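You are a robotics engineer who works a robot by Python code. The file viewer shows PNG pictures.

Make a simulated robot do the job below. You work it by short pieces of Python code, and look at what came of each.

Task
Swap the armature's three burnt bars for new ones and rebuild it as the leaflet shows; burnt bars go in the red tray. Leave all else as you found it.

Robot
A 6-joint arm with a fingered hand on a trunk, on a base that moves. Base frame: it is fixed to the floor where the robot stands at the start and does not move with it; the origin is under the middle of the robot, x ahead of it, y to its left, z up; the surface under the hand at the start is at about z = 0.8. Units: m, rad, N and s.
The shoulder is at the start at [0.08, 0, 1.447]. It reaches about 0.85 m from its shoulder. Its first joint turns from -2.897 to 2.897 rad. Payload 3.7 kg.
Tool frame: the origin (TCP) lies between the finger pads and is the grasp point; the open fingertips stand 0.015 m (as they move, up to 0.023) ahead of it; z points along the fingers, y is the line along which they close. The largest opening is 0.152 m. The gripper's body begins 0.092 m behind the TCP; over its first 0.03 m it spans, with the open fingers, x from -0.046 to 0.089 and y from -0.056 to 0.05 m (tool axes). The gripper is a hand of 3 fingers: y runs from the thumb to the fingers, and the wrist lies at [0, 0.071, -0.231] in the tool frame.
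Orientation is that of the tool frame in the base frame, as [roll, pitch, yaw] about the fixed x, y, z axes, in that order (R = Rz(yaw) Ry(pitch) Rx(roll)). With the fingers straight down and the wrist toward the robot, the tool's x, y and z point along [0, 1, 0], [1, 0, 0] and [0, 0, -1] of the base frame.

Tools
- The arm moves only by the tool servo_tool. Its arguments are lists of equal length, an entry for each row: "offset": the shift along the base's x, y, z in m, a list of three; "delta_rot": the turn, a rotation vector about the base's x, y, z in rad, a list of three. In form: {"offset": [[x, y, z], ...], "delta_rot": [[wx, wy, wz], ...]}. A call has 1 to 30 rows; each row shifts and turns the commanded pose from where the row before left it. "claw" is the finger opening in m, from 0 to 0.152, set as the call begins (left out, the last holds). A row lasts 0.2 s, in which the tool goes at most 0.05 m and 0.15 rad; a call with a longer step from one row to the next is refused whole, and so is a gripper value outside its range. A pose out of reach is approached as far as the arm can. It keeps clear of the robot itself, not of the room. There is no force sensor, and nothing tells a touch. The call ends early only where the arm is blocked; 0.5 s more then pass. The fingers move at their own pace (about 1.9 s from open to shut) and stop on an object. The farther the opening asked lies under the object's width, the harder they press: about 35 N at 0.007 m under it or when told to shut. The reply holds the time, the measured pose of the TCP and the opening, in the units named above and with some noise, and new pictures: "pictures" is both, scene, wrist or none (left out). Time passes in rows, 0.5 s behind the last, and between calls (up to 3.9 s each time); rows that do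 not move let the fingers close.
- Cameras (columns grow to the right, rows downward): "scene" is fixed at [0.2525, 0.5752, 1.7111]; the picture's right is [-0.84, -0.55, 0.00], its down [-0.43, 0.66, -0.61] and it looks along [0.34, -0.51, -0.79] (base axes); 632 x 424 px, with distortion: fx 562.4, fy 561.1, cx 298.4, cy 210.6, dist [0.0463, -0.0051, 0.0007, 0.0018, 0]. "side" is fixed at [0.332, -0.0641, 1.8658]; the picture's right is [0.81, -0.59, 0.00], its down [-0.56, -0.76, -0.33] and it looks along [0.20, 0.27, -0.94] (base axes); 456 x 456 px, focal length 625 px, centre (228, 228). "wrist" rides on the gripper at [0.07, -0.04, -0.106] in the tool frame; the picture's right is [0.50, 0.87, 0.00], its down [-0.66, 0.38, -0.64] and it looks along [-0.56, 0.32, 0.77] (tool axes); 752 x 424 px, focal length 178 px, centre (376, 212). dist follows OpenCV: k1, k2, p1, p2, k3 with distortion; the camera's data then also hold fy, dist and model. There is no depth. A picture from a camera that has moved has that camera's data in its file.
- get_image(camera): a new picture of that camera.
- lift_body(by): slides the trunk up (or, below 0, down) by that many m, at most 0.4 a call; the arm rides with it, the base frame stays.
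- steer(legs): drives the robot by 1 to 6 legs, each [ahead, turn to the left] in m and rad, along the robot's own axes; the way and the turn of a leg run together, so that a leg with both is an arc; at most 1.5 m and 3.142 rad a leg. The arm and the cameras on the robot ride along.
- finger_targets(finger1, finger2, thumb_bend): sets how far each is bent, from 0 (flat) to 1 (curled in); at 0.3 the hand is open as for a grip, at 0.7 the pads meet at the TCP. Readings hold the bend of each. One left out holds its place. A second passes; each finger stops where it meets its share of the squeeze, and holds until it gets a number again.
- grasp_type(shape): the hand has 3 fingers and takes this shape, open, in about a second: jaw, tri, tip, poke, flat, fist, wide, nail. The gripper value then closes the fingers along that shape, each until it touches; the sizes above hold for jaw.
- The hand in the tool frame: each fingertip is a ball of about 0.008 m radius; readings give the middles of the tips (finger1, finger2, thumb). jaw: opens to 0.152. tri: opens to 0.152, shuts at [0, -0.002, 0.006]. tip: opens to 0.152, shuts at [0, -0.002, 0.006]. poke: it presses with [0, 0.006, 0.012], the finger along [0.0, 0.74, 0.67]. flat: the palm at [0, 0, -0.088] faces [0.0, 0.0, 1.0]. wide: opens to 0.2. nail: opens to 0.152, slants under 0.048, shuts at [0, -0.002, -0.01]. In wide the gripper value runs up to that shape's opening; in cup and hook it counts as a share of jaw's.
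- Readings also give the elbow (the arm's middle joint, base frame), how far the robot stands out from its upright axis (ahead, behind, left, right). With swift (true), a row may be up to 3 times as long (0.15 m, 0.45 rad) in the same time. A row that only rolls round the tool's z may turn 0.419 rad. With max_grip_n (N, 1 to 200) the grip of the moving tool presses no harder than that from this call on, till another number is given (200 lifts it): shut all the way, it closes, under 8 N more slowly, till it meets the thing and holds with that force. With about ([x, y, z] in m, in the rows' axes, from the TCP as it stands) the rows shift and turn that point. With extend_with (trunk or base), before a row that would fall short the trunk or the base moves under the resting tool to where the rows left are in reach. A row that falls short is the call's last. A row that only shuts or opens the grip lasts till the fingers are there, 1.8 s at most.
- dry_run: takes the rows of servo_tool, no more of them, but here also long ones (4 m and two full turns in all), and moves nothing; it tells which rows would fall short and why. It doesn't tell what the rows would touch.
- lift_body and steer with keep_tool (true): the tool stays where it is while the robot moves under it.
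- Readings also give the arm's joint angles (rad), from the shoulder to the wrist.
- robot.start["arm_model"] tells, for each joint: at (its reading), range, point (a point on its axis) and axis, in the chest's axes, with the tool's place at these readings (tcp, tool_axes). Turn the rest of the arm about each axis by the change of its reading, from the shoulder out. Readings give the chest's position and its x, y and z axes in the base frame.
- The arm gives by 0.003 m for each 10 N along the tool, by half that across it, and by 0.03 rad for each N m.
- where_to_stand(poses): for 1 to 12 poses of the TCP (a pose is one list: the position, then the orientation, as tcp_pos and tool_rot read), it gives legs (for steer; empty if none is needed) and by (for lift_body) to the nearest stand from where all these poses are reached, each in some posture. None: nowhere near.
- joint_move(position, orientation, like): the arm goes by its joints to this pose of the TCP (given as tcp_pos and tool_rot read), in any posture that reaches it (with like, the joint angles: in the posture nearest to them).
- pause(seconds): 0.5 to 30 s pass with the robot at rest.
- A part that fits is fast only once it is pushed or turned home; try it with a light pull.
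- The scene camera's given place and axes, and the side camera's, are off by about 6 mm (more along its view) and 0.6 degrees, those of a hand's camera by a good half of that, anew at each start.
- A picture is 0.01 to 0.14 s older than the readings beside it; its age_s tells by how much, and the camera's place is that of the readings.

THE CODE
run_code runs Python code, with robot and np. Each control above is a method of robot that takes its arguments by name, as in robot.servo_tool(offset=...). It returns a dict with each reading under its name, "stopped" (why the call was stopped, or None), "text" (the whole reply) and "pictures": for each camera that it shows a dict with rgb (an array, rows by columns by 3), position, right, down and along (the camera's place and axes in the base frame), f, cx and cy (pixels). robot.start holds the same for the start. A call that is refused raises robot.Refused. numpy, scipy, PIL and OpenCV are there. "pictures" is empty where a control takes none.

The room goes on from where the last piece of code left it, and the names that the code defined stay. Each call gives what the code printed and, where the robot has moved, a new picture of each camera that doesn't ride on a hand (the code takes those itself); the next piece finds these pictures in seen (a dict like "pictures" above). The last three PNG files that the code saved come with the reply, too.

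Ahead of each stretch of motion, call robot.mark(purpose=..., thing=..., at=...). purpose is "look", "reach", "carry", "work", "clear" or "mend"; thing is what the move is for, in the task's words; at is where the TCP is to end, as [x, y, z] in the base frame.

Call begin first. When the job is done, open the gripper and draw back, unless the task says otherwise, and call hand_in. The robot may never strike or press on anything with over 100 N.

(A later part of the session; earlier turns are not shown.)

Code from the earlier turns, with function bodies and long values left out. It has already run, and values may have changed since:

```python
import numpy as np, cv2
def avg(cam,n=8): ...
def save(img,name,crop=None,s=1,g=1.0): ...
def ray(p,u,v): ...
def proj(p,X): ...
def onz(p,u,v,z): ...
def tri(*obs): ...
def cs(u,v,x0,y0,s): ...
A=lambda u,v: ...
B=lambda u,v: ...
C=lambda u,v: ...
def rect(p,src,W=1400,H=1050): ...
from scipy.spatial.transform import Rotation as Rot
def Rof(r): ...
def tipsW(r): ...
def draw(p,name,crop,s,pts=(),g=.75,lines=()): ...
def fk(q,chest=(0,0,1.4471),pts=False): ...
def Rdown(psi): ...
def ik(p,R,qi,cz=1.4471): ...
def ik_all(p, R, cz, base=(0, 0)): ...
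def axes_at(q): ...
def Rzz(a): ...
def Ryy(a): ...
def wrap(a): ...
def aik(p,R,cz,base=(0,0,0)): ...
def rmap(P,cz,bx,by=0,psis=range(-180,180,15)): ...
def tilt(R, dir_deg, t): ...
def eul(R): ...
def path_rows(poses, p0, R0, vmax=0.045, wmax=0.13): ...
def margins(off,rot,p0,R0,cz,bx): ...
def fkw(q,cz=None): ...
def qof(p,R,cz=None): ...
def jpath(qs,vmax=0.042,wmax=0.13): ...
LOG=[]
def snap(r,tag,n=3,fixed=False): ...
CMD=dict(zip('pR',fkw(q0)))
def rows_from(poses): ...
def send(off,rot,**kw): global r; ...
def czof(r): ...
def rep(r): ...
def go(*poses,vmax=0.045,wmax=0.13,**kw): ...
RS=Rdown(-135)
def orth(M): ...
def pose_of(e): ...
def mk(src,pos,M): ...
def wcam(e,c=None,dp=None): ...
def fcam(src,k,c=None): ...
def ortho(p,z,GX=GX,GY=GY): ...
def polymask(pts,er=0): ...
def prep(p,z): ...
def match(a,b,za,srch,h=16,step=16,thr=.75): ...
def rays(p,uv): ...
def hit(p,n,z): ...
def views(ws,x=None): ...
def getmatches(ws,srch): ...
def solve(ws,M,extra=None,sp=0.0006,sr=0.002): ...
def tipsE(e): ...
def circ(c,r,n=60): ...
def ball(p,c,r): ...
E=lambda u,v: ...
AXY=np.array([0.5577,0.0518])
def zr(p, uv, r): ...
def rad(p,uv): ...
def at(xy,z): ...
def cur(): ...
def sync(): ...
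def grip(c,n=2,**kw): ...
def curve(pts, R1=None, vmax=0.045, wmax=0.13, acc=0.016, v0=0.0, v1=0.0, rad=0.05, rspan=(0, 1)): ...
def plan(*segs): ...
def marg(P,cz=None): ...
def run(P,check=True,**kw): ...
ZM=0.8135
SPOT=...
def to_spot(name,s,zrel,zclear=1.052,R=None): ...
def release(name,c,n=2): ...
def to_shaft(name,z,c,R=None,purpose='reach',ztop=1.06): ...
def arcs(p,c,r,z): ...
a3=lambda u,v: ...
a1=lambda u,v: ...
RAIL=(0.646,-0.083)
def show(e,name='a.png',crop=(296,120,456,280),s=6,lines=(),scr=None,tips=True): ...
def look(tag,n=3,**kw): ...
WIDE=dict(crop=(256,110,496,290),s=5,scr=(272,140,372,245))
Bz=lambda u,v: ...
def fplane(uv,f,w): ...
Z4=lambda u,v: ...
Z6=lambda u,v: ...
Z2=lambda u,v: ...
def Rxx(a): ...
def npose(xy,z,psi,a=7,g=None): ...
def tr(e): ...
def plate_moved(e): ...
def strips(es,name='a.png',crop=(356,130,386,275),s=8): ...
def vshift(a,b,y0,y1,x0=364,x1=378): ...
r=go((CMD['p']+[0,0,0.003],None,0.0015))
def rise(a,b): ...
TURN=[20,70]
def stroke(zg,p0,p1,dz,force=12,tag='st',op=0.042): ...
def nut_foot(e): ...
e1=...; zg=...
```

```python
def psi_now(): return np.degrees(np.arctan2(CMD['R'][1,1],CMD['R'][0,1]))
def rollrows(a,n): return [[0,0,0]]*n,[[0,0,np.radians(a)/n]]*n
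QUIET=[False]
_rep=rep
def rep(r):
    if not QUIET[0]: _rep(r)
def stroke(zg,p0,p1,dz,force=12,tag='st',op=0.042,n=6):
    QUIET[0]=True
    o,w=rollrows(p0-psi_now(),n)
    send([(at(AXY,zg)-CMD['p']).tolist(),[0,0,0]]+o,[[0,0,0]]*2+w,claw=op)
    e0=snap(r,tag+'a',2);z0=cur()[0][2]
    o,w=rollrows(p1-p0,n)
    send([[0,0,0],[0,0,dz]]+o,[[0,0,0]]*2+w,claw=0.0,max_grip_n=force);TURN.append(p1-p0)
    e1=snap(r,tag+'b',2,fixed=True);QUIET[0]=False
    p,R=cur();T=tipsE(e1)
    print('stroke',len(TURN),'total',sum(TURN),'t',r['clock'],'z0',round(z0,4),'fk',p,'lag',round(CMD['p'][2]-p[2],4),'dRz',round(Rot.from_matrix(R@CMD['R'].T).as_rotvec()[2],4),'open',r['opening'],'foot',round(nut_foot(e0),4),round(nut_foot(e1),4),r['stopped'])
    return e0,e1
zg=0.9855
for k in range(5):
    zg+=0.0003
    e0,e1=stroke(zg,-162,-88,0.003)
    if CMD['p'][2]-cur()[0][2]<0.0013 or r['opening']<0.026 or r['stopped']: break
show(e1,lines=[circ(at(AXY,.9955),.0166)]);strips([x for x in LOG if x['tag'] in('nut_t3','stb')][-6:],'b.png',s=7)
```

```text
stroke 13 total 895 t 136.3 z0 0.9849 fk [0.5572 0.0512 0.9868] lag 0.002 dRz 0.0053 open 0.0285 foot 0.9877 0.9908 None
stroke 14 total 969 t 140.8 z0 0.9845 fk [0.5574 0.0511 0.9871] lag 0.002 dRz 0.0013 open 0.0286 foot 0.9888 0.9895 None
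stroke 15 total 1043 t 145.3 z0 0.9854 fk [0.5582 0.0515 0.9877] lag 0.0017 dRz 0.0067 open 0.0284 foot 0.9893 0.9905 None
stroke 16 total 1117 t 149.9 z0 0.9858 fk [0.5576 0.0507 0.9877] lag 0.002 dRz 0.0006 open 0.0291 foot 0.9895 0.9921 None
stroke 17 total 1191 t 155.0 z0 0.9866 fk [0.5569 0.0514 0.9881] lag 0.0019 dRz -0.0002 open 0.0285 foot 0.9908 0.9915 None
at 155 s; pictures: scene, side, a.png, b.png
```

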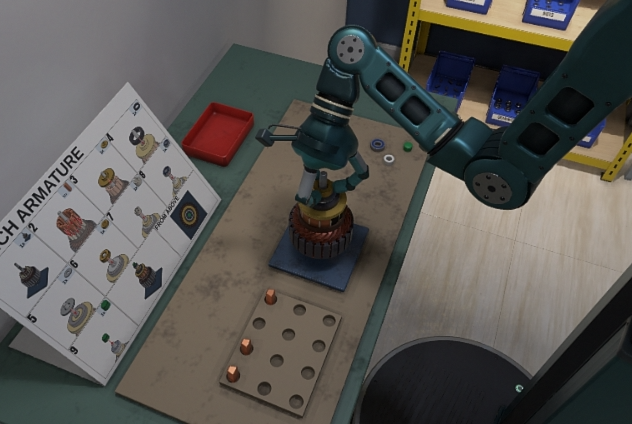

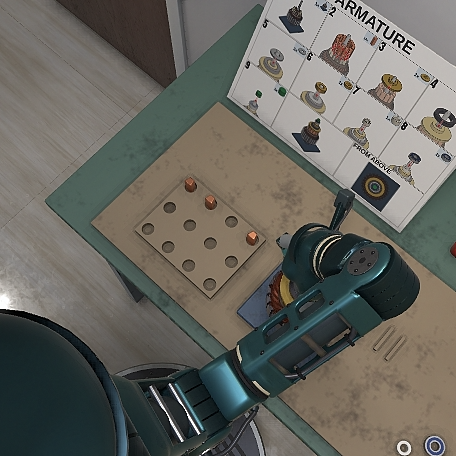

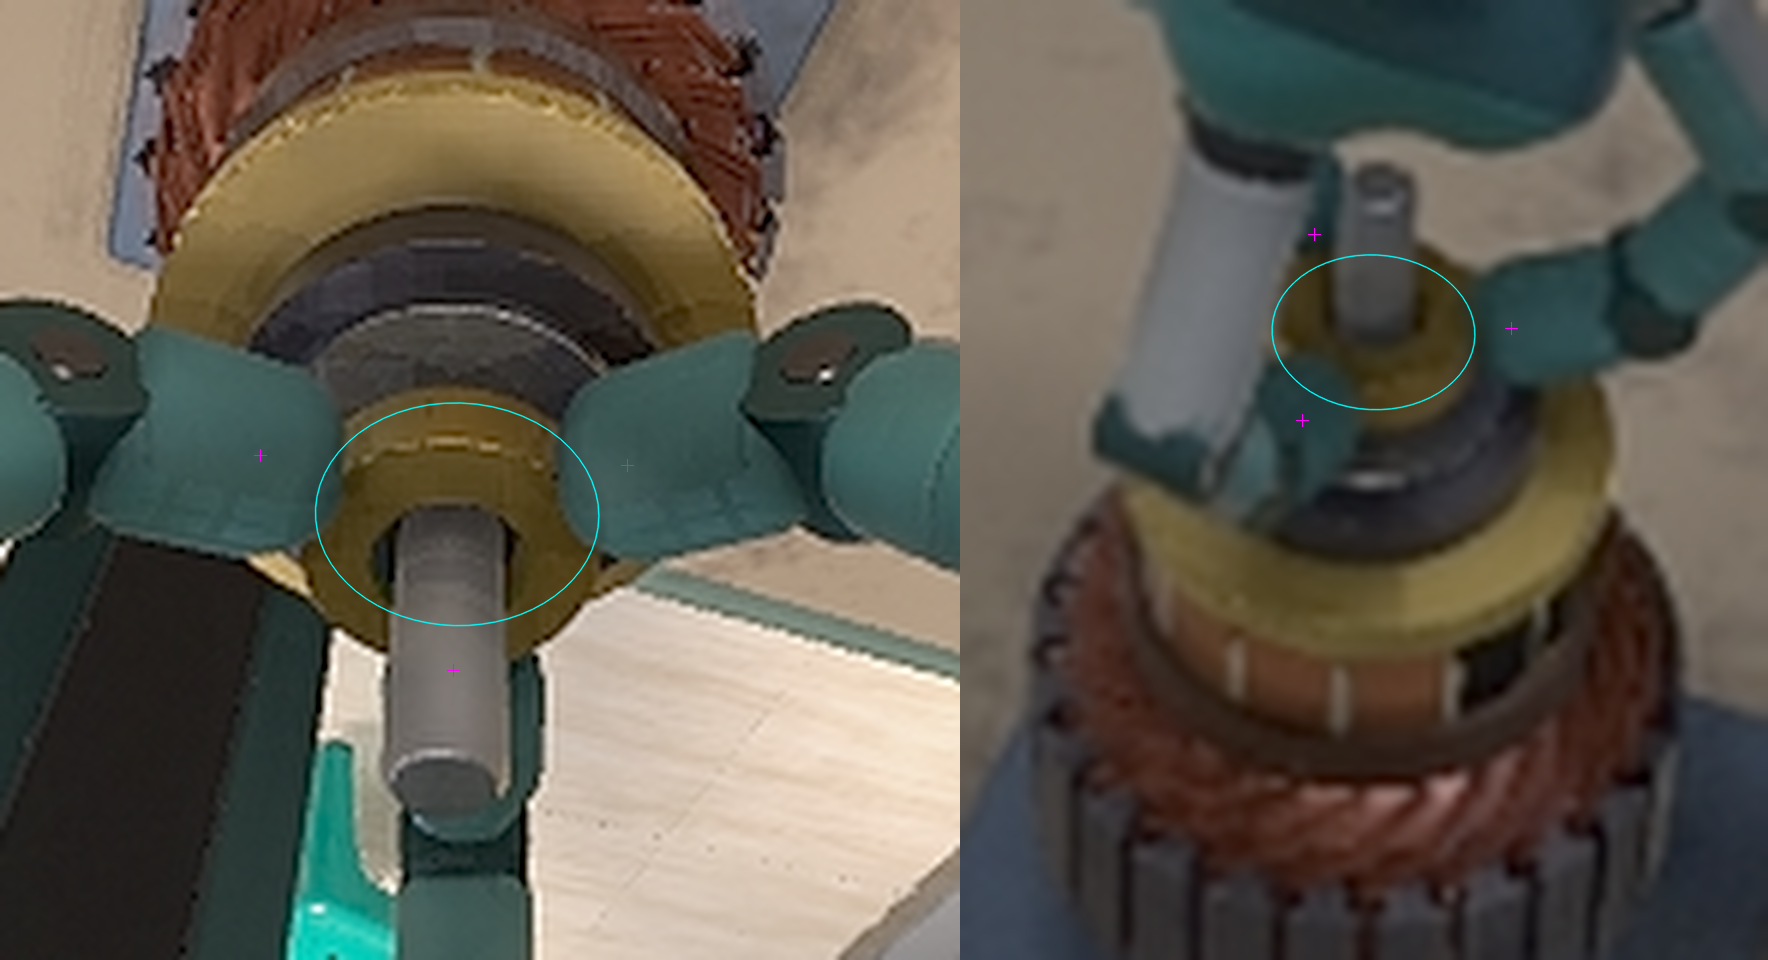

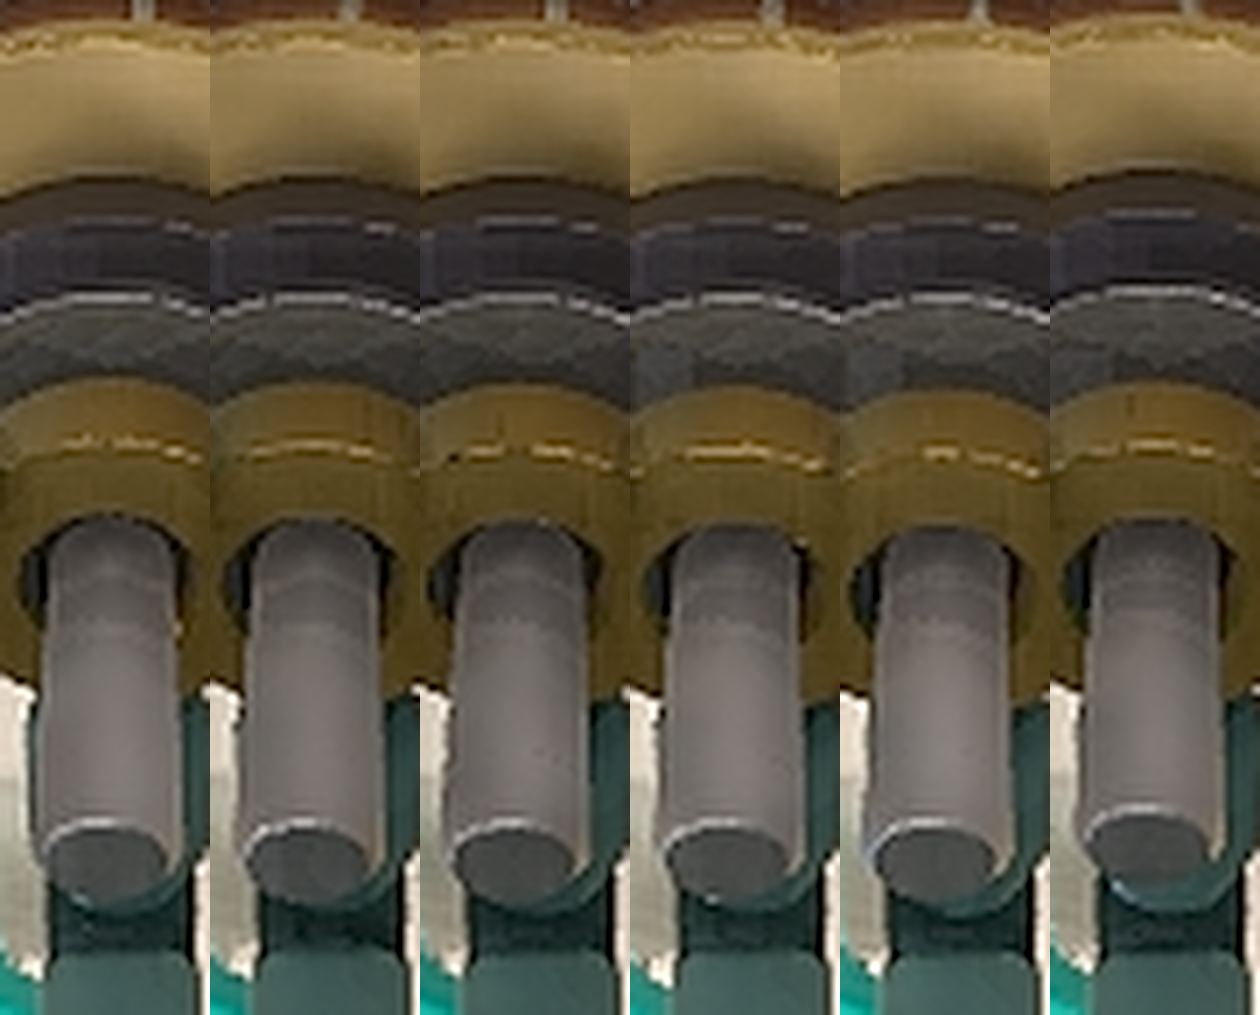

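```python
for k in range(7):
    zg+=0.00033
    e0,e1=stroke(zg,-162,-89,0.003)
    if CMD['p'][2]-cur()[0][2]<0.0012 or r['opening']<0.026 or r['stopped']: break
show(e1,lines=[circ(at(AXY,.9955),.0166)]);strips([x for x in LOG if x['tag'] in('nut_t3','stb')][-8:],'b.png',s=6)
```

```text
stroke 18 total 1264 t 160.2 z0 0.9862 fk [0.5569 0.0518 0.9871] lag 0.0033 dRz 0.0065 open 0.0285 foot 0.9905 0.992 None
stroke 19 total 1337 t 164.9 z0 0.9869 fk [0.5573 0.0519 0.9881] lag 0.0026 dRz 0.0008 open 0.0294 foot 0.9909 0.992 None
stroke 20 total 1410 t 169.4 z0 0.9869 fk [0.5572 0.0519 0.9894] lag 0.0016 dRz 0.009 open 0.029 foot 0.9914 0.9918 None
stroke 21 total 1483 t 173.9 z0 0.9874 fk [0.5579 0.0512 0.9893] lag 0.002 dRz 0.0001 open 0.03 foot 0.9914 0.9921 None
stroke 22 total 1556 t 178.5 z0 0.9877 fk [0.5582 0.0516 0.9901] lag 0.0015 dRz 0.0079 open 0.0302 foot 0.9916 0.9944 None
stroke 23 total 1629 t 183.1 z0 0.988 fk [0.557  0.0524 0.9908] lag 0.0012 dRz 0.0046 open 0.0287 foot 0.9935 0.9958 None
at 183 s; pictures: scene, side, a.png, b.png
```

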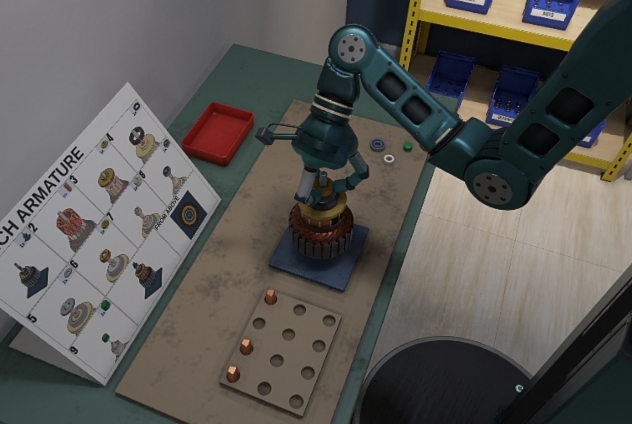

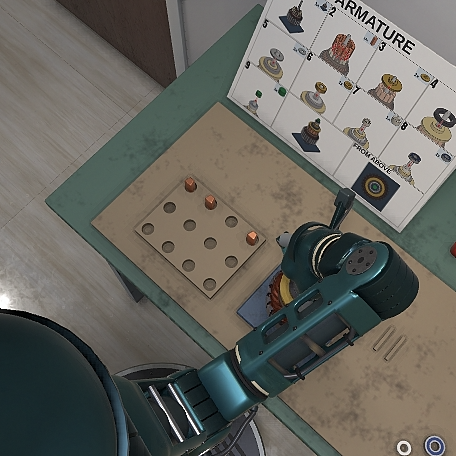

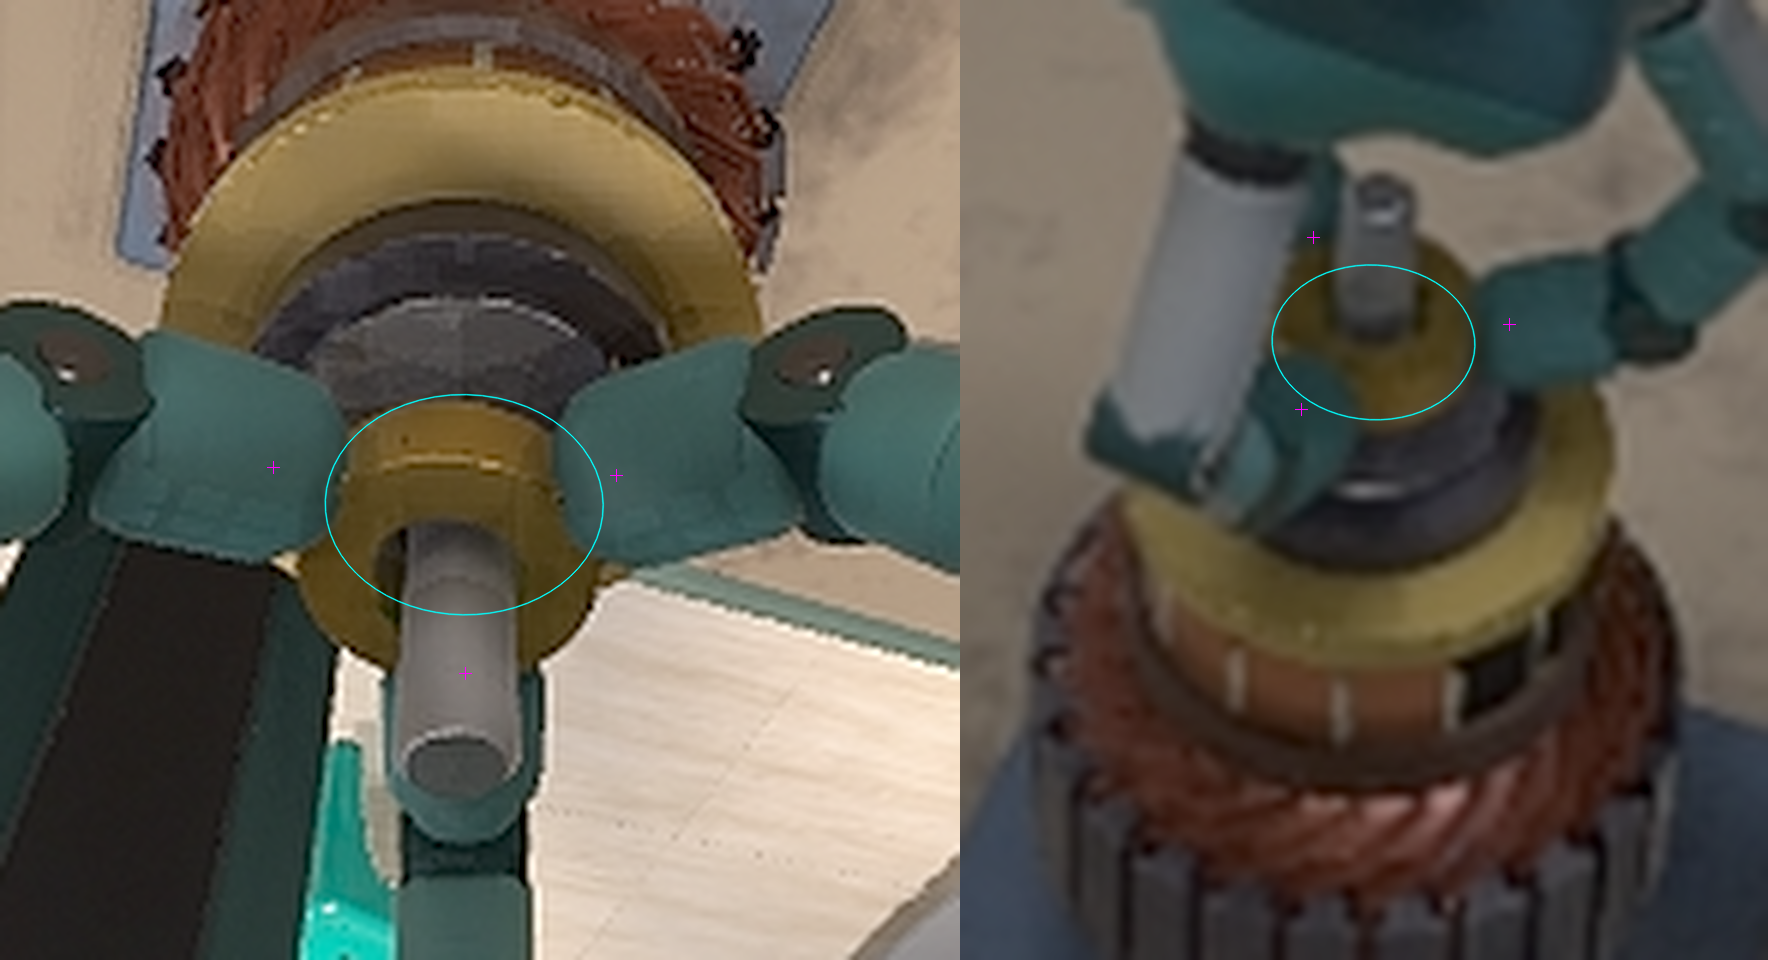

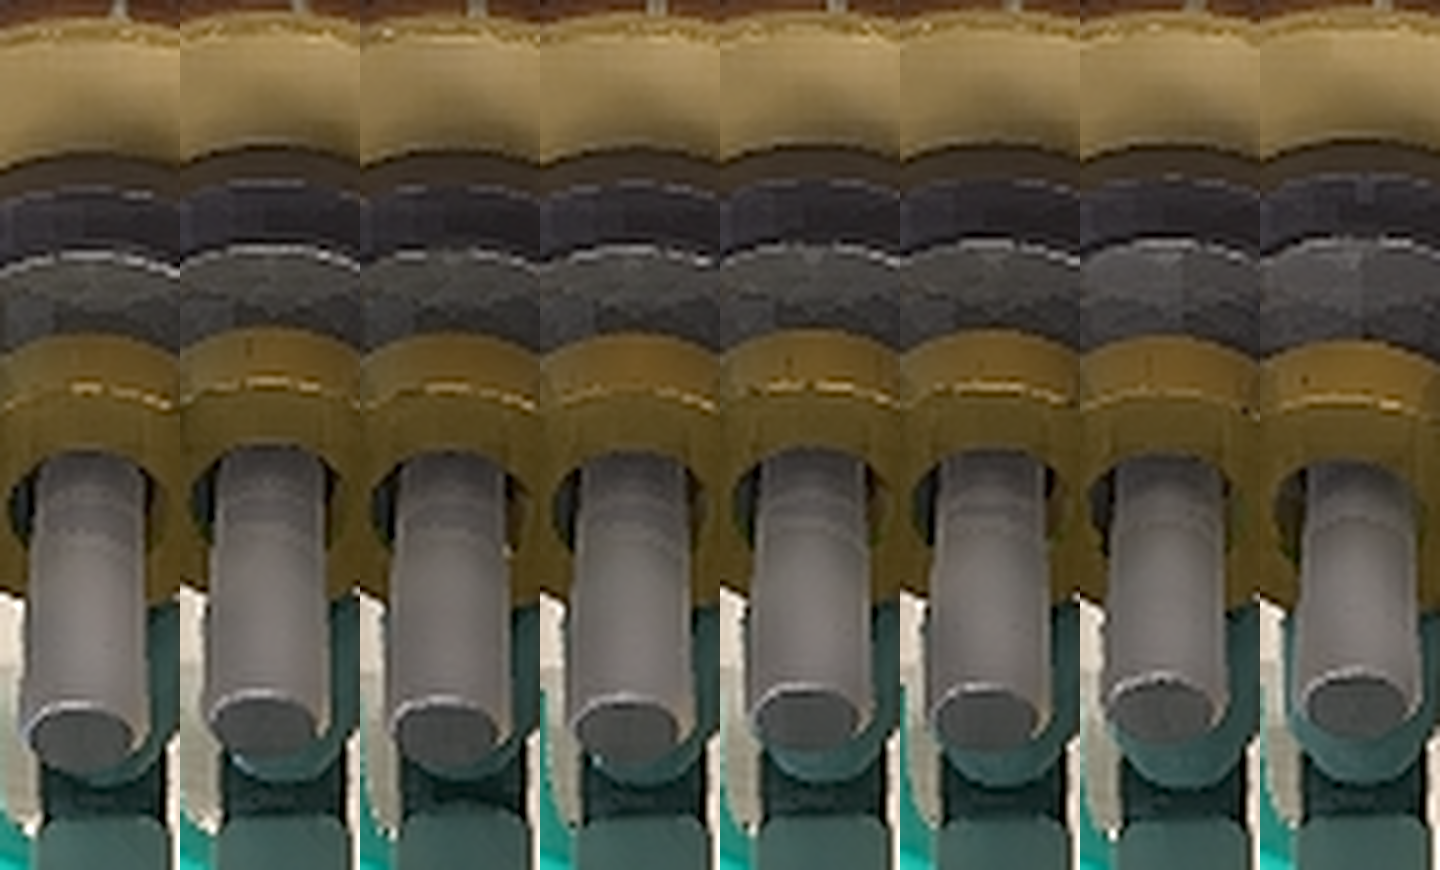

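```python
SPOT['nut']=(0.535,-0.135);s=SPOT['nut']
robot.mark(purpose='carry',thing='knurled brass nut',at=[s[0],s[1],0.8105])
r=run(plan(dict(pts=[at(AXY,0.997)],R1=Rdown(-98),vmax=.003)));print(r['fingertips'])
lag=CMD['p'][2]-cur()[0][2];e=look('nut_up',name='a.png',lines=[circ(at(AXY,.9955),.0166)])
if lag<0.002 and r['opening']>0.026:
    P=plan(dict(pts=[at(AXY,1.038)],R1=RS,vmax=.01,v1=.01),dict(pts=[at(AXY,1.05),(0.545,-0.055,1.035),at(s,0.90),at(s,0.824)],v0=.01,v1=.008),dict(pts=[at(s,0.811)],vmax=.005,v0=.008))
    r=run(P);print(r['fingertips'])
    e=look('nut_low',name='b.png',lines=[circ(at(cur()[0],ZM),.0166)])
```

```text
t 184.0 cmd [0.5577 0.0518 0.997 ] read [0.5599 0.052  0.9961] fk [0.5584 0.0526 0.9952] dR [-0.0006  0.0023  0.0002] open 0.0287 bend [0.7, 0.69, 0.53] cz 1.477
[[0.0184, 0.0111, -0.0099], [-0.0184, 0.0116, -0.01], [0.0006, -0.0244, -0.0099]]
t 188.3 cmd [ 0.535 -0.135  0.811] read [ 0.5346 -0.1354  0.8122] fk [ 0.5342 -0.1347  0.8101] dR [-0.0011  0.0001  0.0027] open 0.0286 bend [0.7, 0.69, 0.54] cz 1.477
[[0.0186, 0.0108, -0.0102], [-0.0195, 0.0104, -0.011], [0.0002, -0.0233, -0.0099]]
at 188 s; pictures: scene, side, a.png, b.png
```

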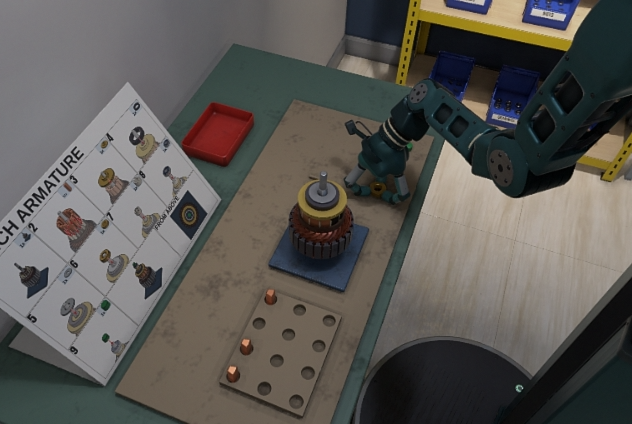

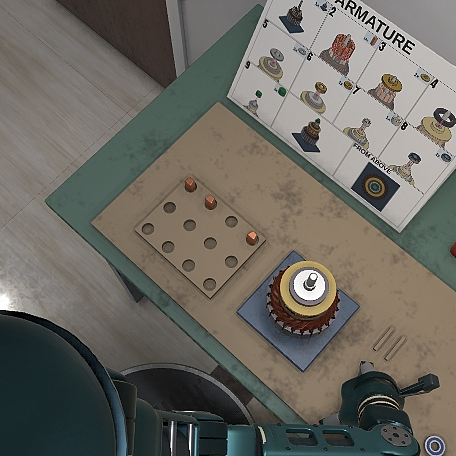

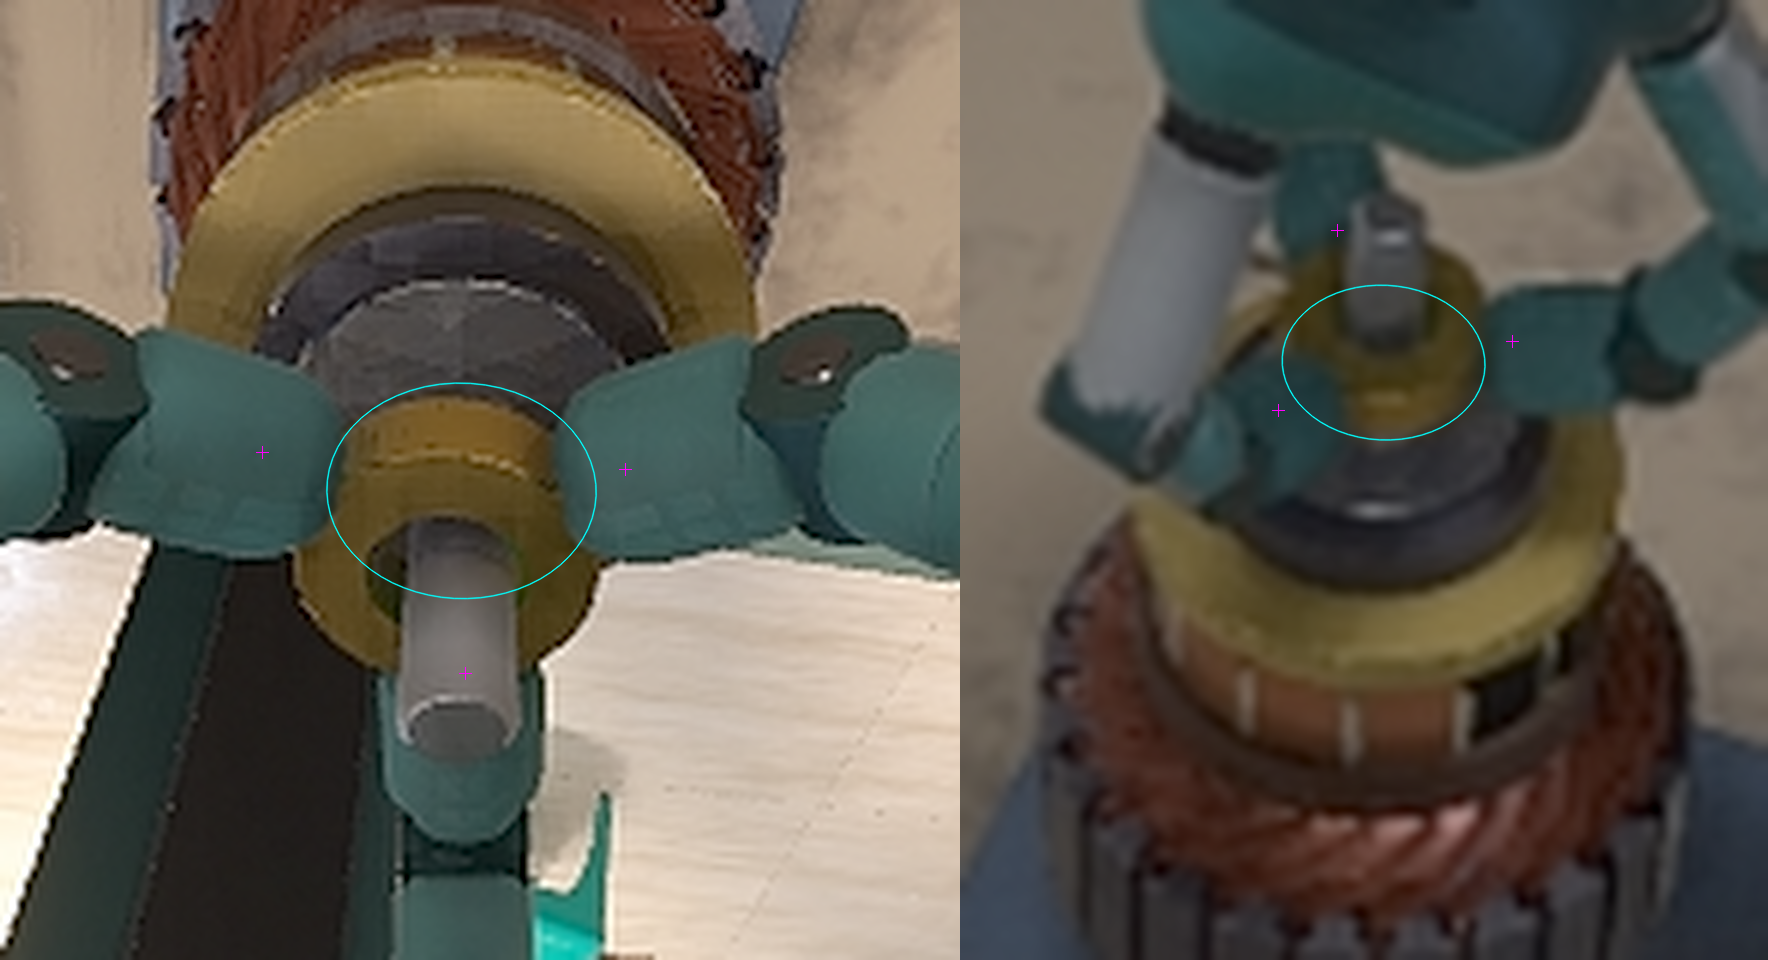

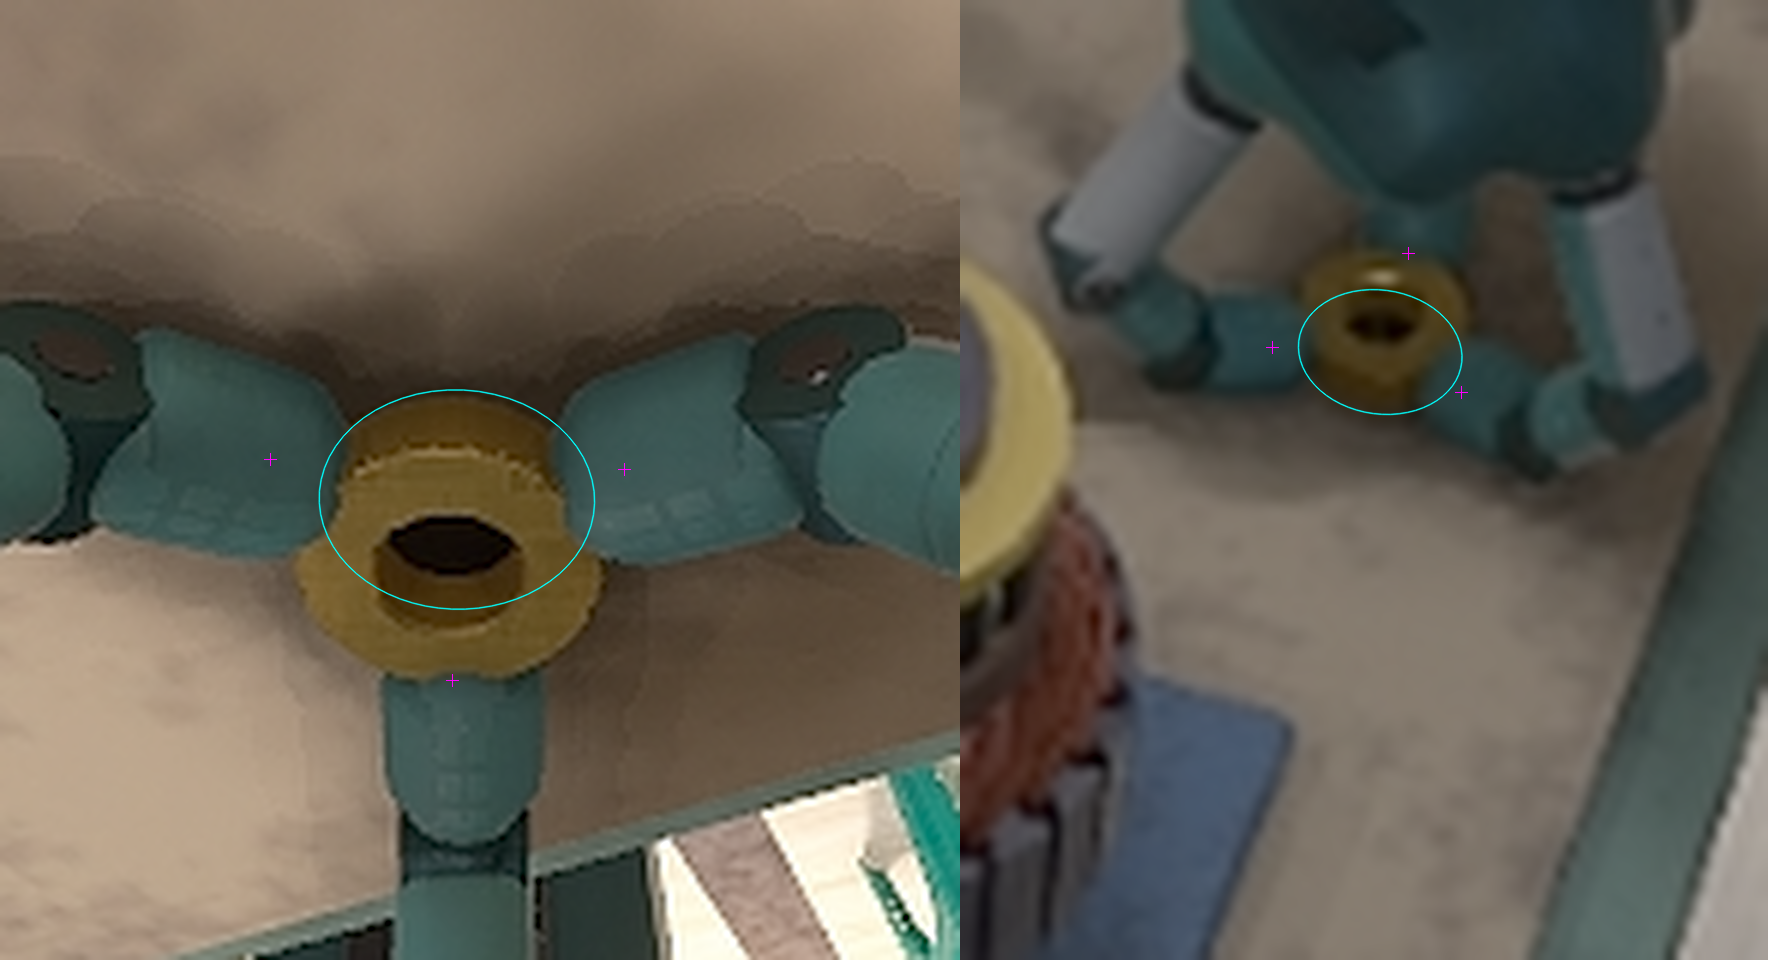

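```python
r=release('knurled brass nut',0.042,1)
e=look('nut_rel',name='b.png',lines=[circ(at(cur()[0],ZM),.0166),circ(at(cur()[0],ZM+.01),.0166)])
r=run(plan(dict(pts=[at(CMD['p'],0.86)])))
robot.mark(purpose='reach',thing='brass disc with ring and washer',at=[0.5577,0.0518,0.969])
P=plan(dict(pts=[at((0.538,-0.13),0.97),(0.55,-0.07,1.058),at(AXY,1.07),at(AXY,1.02)],v1=.02),dict(pts=[at(AXY,0.969)],vmax=.02,v0=.02))
r=run(P,claw=0.102);print(r['fingertips'])
e=look('disc_pre2',name='a.png',lines=[circ(at(AXY,.970),.042)],**WIDE)
```

```text
t 189.5 cmd [ 0.535 -0.135  0.811] read [ 0.5348 -0.1356  0.8124] fk [ 0.534  -0.1353  0.8101] dR [-0.0011  0.0001  0.0007] open 0.045 bend [0.64, 0.64, 0.49] cz 1.477
t 190.6 cmd [ 0.535 -0.135  0.86 ] read [ 0.5352 -0.136   0.8605] fk [ 0.534  -0.1358  0.8589] dR [-0.0023 -0.0013  0.0011] open 0.0453 bend [0.64, 0.64, 0.5] cz 1.477
t 193.8 cmd [0.5577 0.0518 0.969 ] read [0.5593 0.0504 0.9699] fk [0.558  0.0503 0.9685] dR [-0.0017 -0.0009  0.0014] open 0.1013 bend [0.43, 0.44, 0.44] cz 1.477
[[0.0511, 0.0294, 0.0066], [-0.0506, 0.0282, 0.007], [-0.0001, -0.0592, 0.0056]]
at 194 s; pictures: scene, side, b.png, a.png
```

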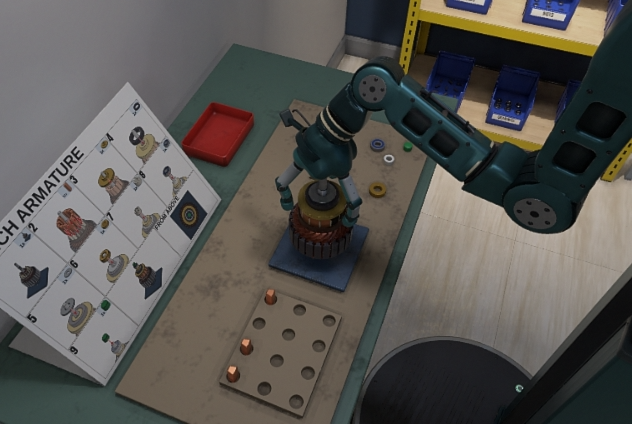

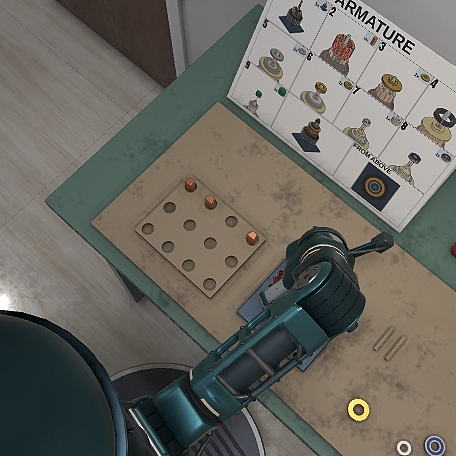

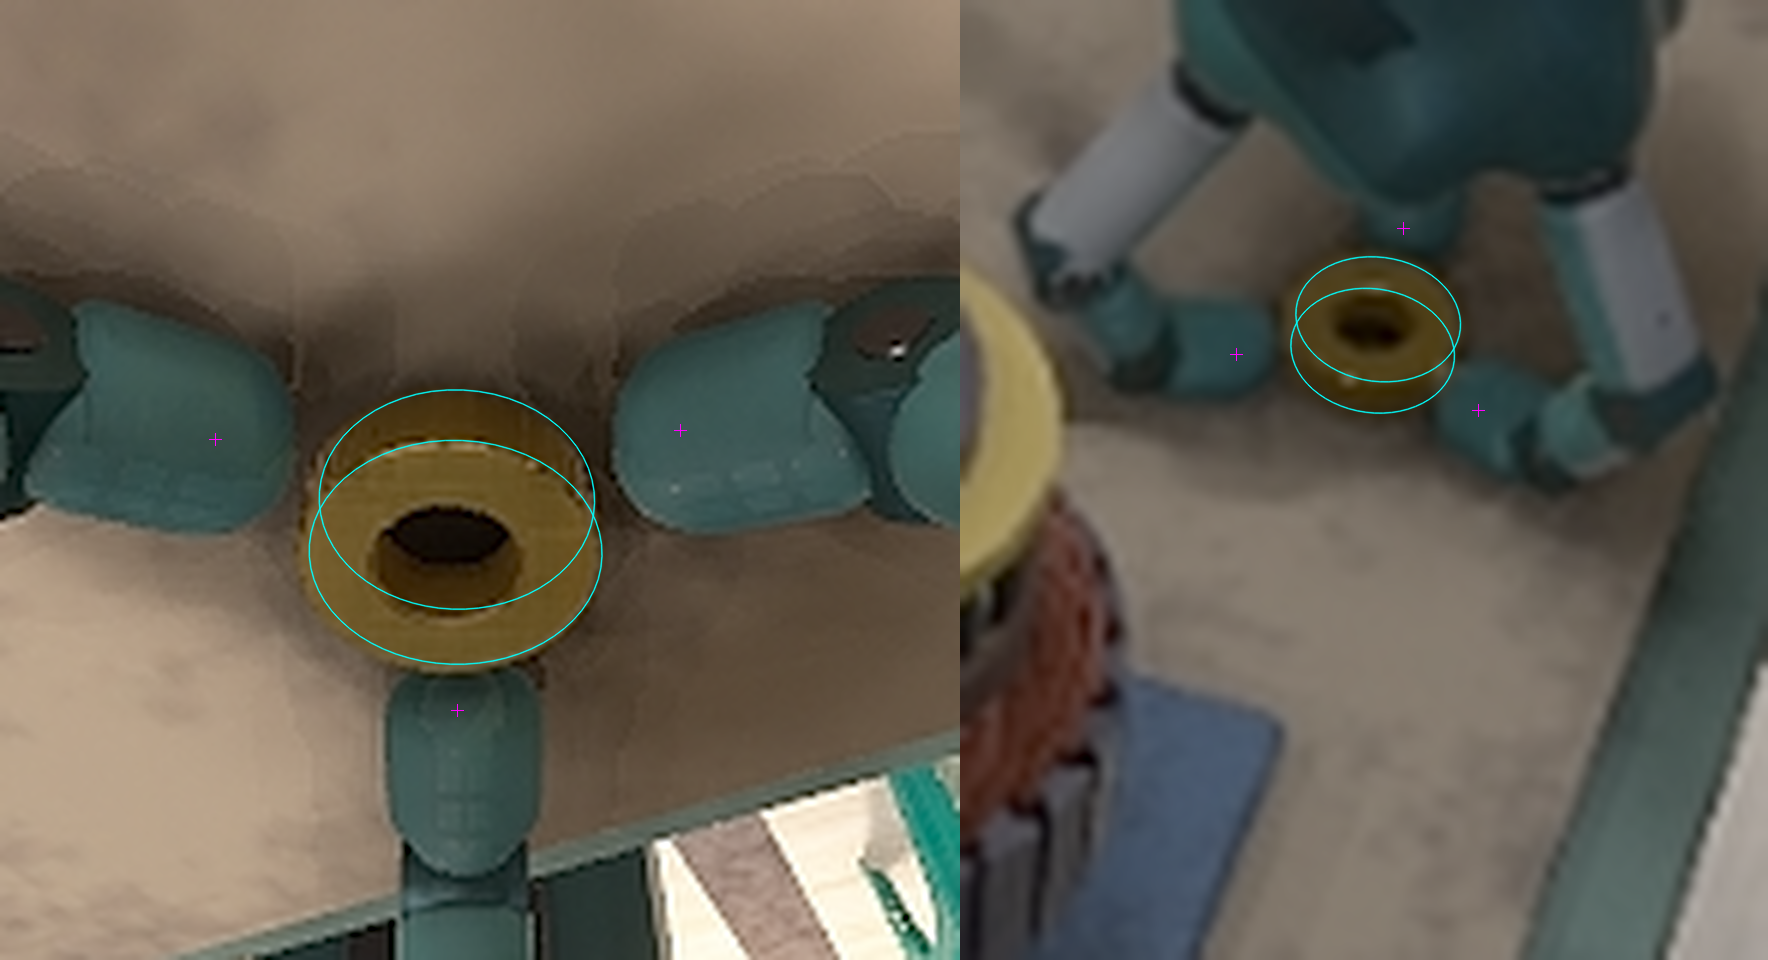

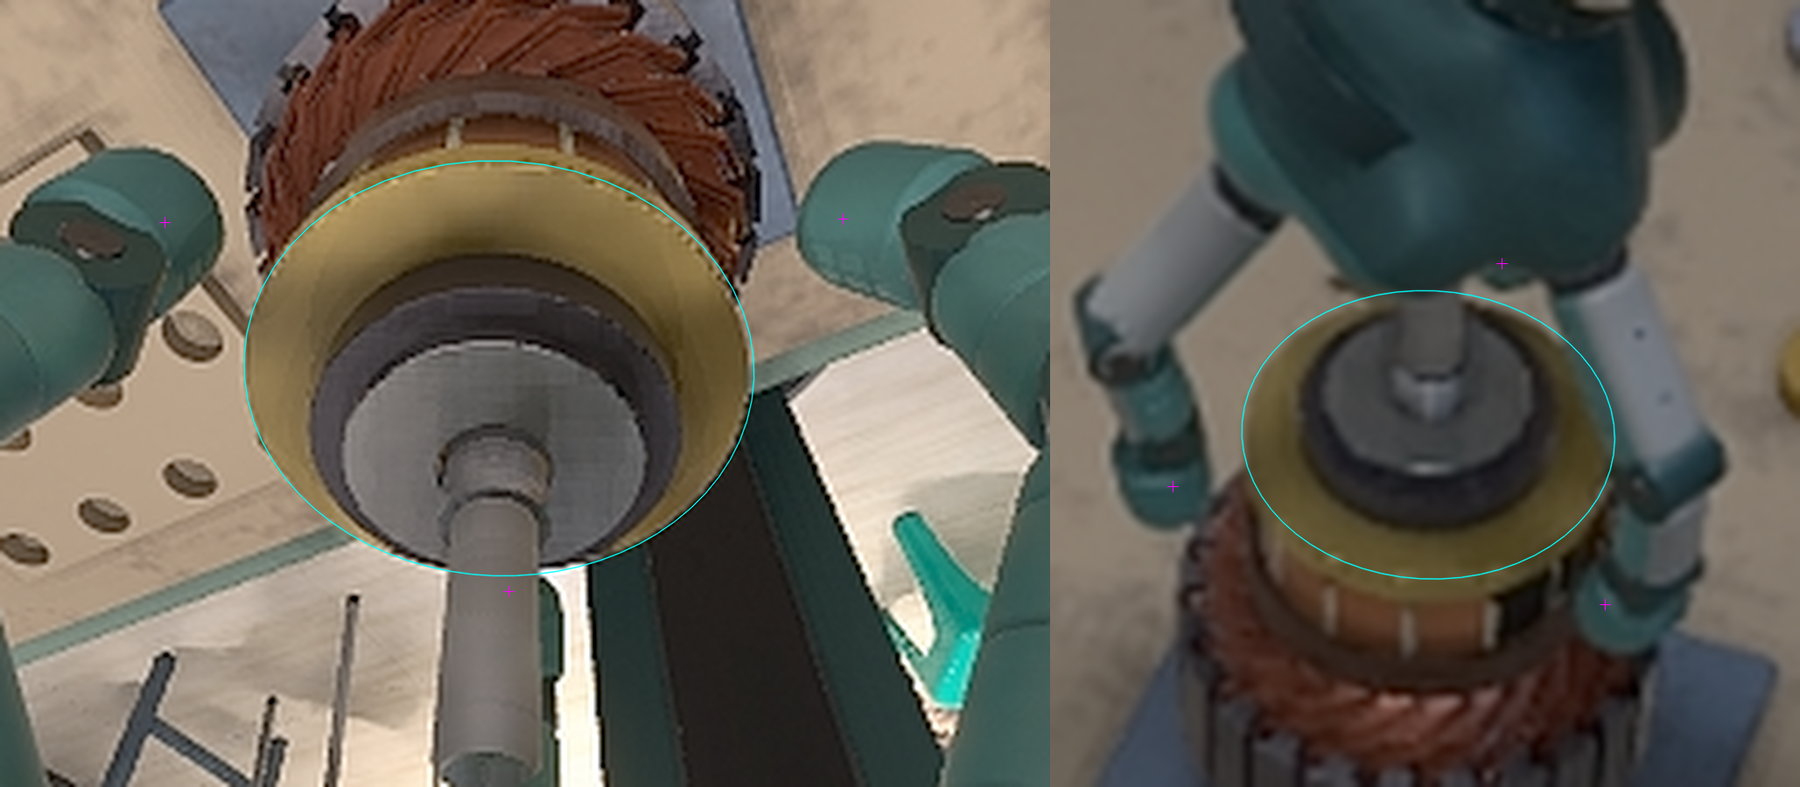

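```python
r=send([[0,0.0008,0.0008],[0,0,0]],[[0,0,0]]*2,claw=0.0,max_grip_n=14)
r=grip(0.0,1);print(r['fingertips'])
robot.mark(purpose='work',thing='brass disc with ring and washer',at=[0.5577,0.0518,0.98])
r=go((CMD['p']+[0,0,0.008],None,0.002));print(r['fingertips'])
e=look('disc_pull3',name='a.png',lines=[circ(at(AXY,.970),.042)],**WIDE)
```

```text
t 194.7 cmd [0.5577 0.0526 0.9698] read [0.5587 0.0524 0.9703] fk [0.5581 0.0518 0.969 ] dR [-0.0008 -0.0002  0.0011] open 0.086 bend [0.47, 0.48, 0.47] cz 1.477
t 195.9 cmd [0.5577 0.0526 0.9698] read [0.5587 0.0524 0.9698] fk [0.5576 0.0517 0.9684] dR [-0.0017  0.0009  0.0026] open 0.076 bend [0.5, 0.5, 0.49] cz 1.477
[[0.0396, 0.0227, 0.006], [-0.0411, 0.0232, 0.0059], [0.0001, -0.0473, 0.0059]]
t 197.0 cmd [0.5577 0.0526 0.9778] read [0.5589 0.052  0.9799] fk [0.5575 0.0517 0.9782] dR [-0.0017 -0.      0.0026] open 0.076 bend [0.5, 0.5, 0.49] cz 1.477
[[0.0396, 0.0227, 0.006], [-0.0411, 0.0232, 0.0059], [0.0001, -0.0473, 0.0059]]
at 197 s; pictures: scene, side, a.png
```

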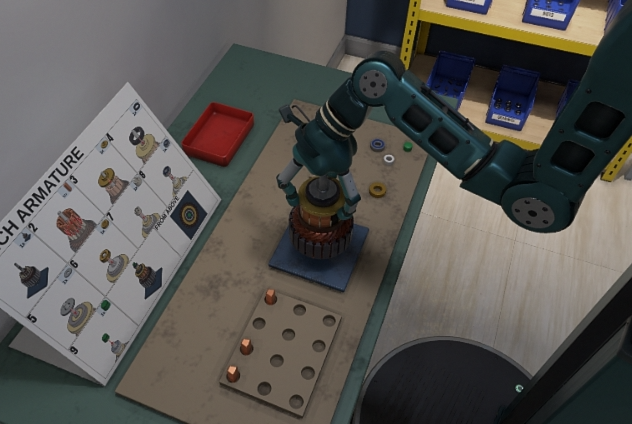

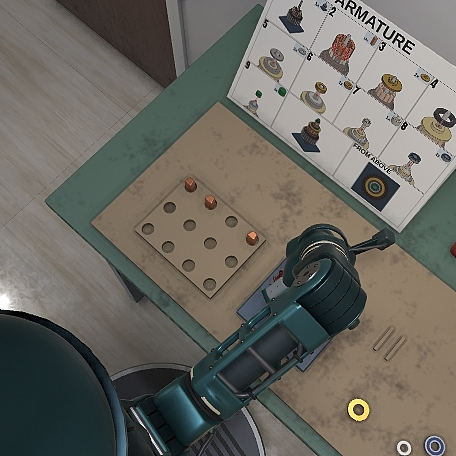

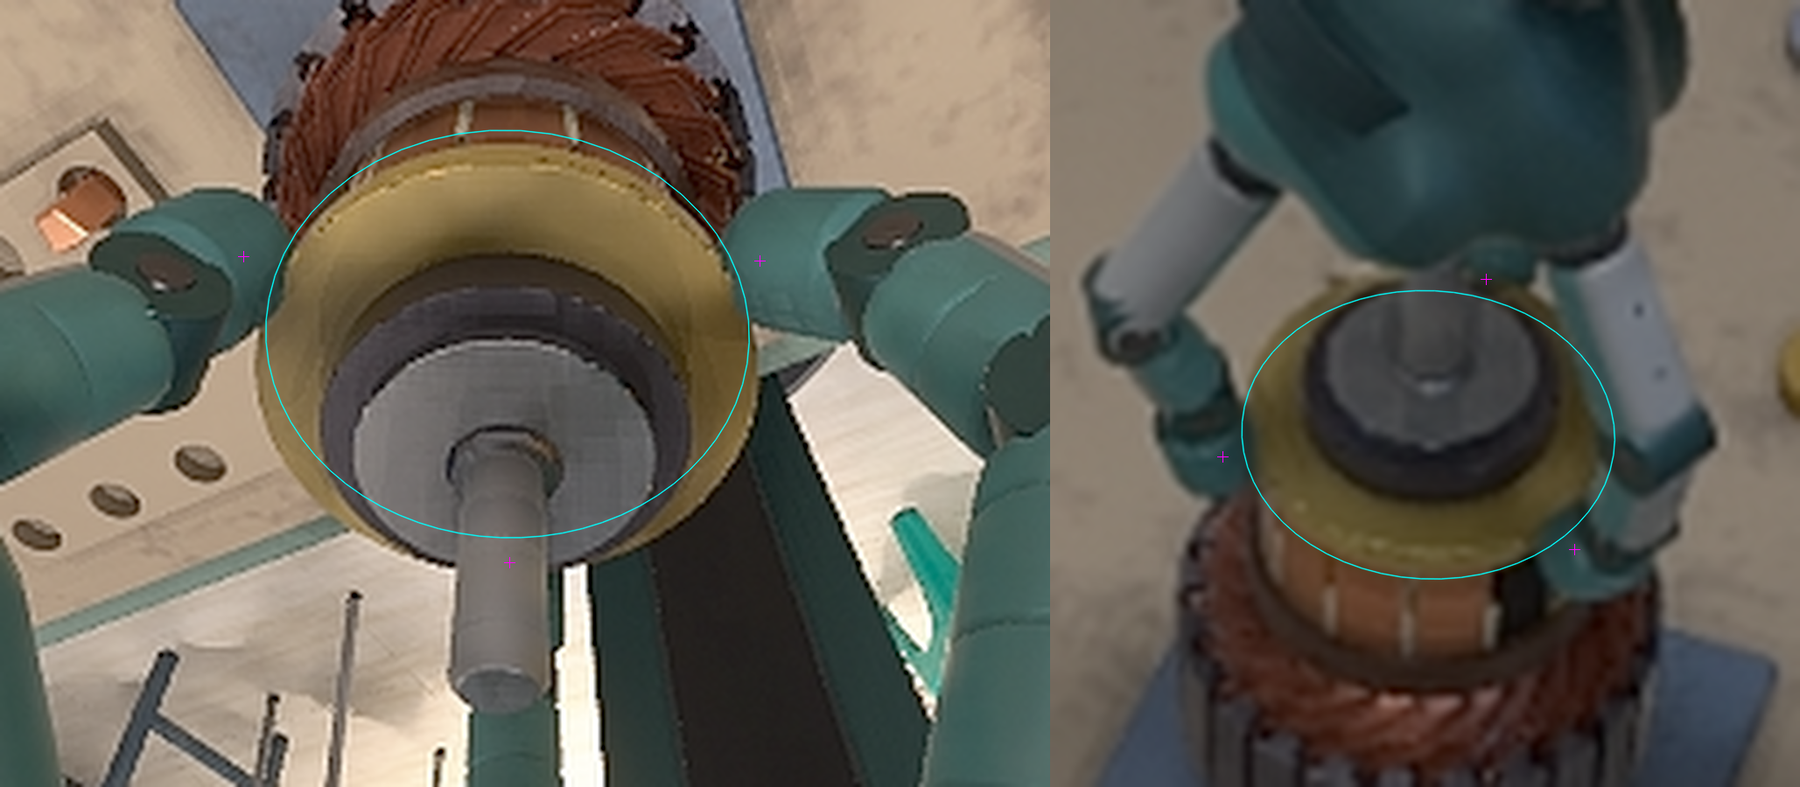

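```python
robot.mark(purpose='carry',thing='brass disc with ring and washer',at=[RAIL[0],RAIL[1],0.826])
r=run(plan(dict(pts=[at(AXY,1.058)],vmax=.012,acc=.006)))
e=look('disc_off',name='a.png',lines=[],crop=(256,110,496,290),s=5,scr=(272,125,372,245))
```

```text
t 199.3 cmd [0.5577 0.0518 1.058 ] read [0.5598 0.0513 1.059 ] fk [0.558  0.0517 1.0575] dR [-0.0014  0.0014  0.001 ] open 0.076 bend [0.5, 0.5, 0.49] cz 1.477
at 199 s; pictures: scene, side, a.png
```

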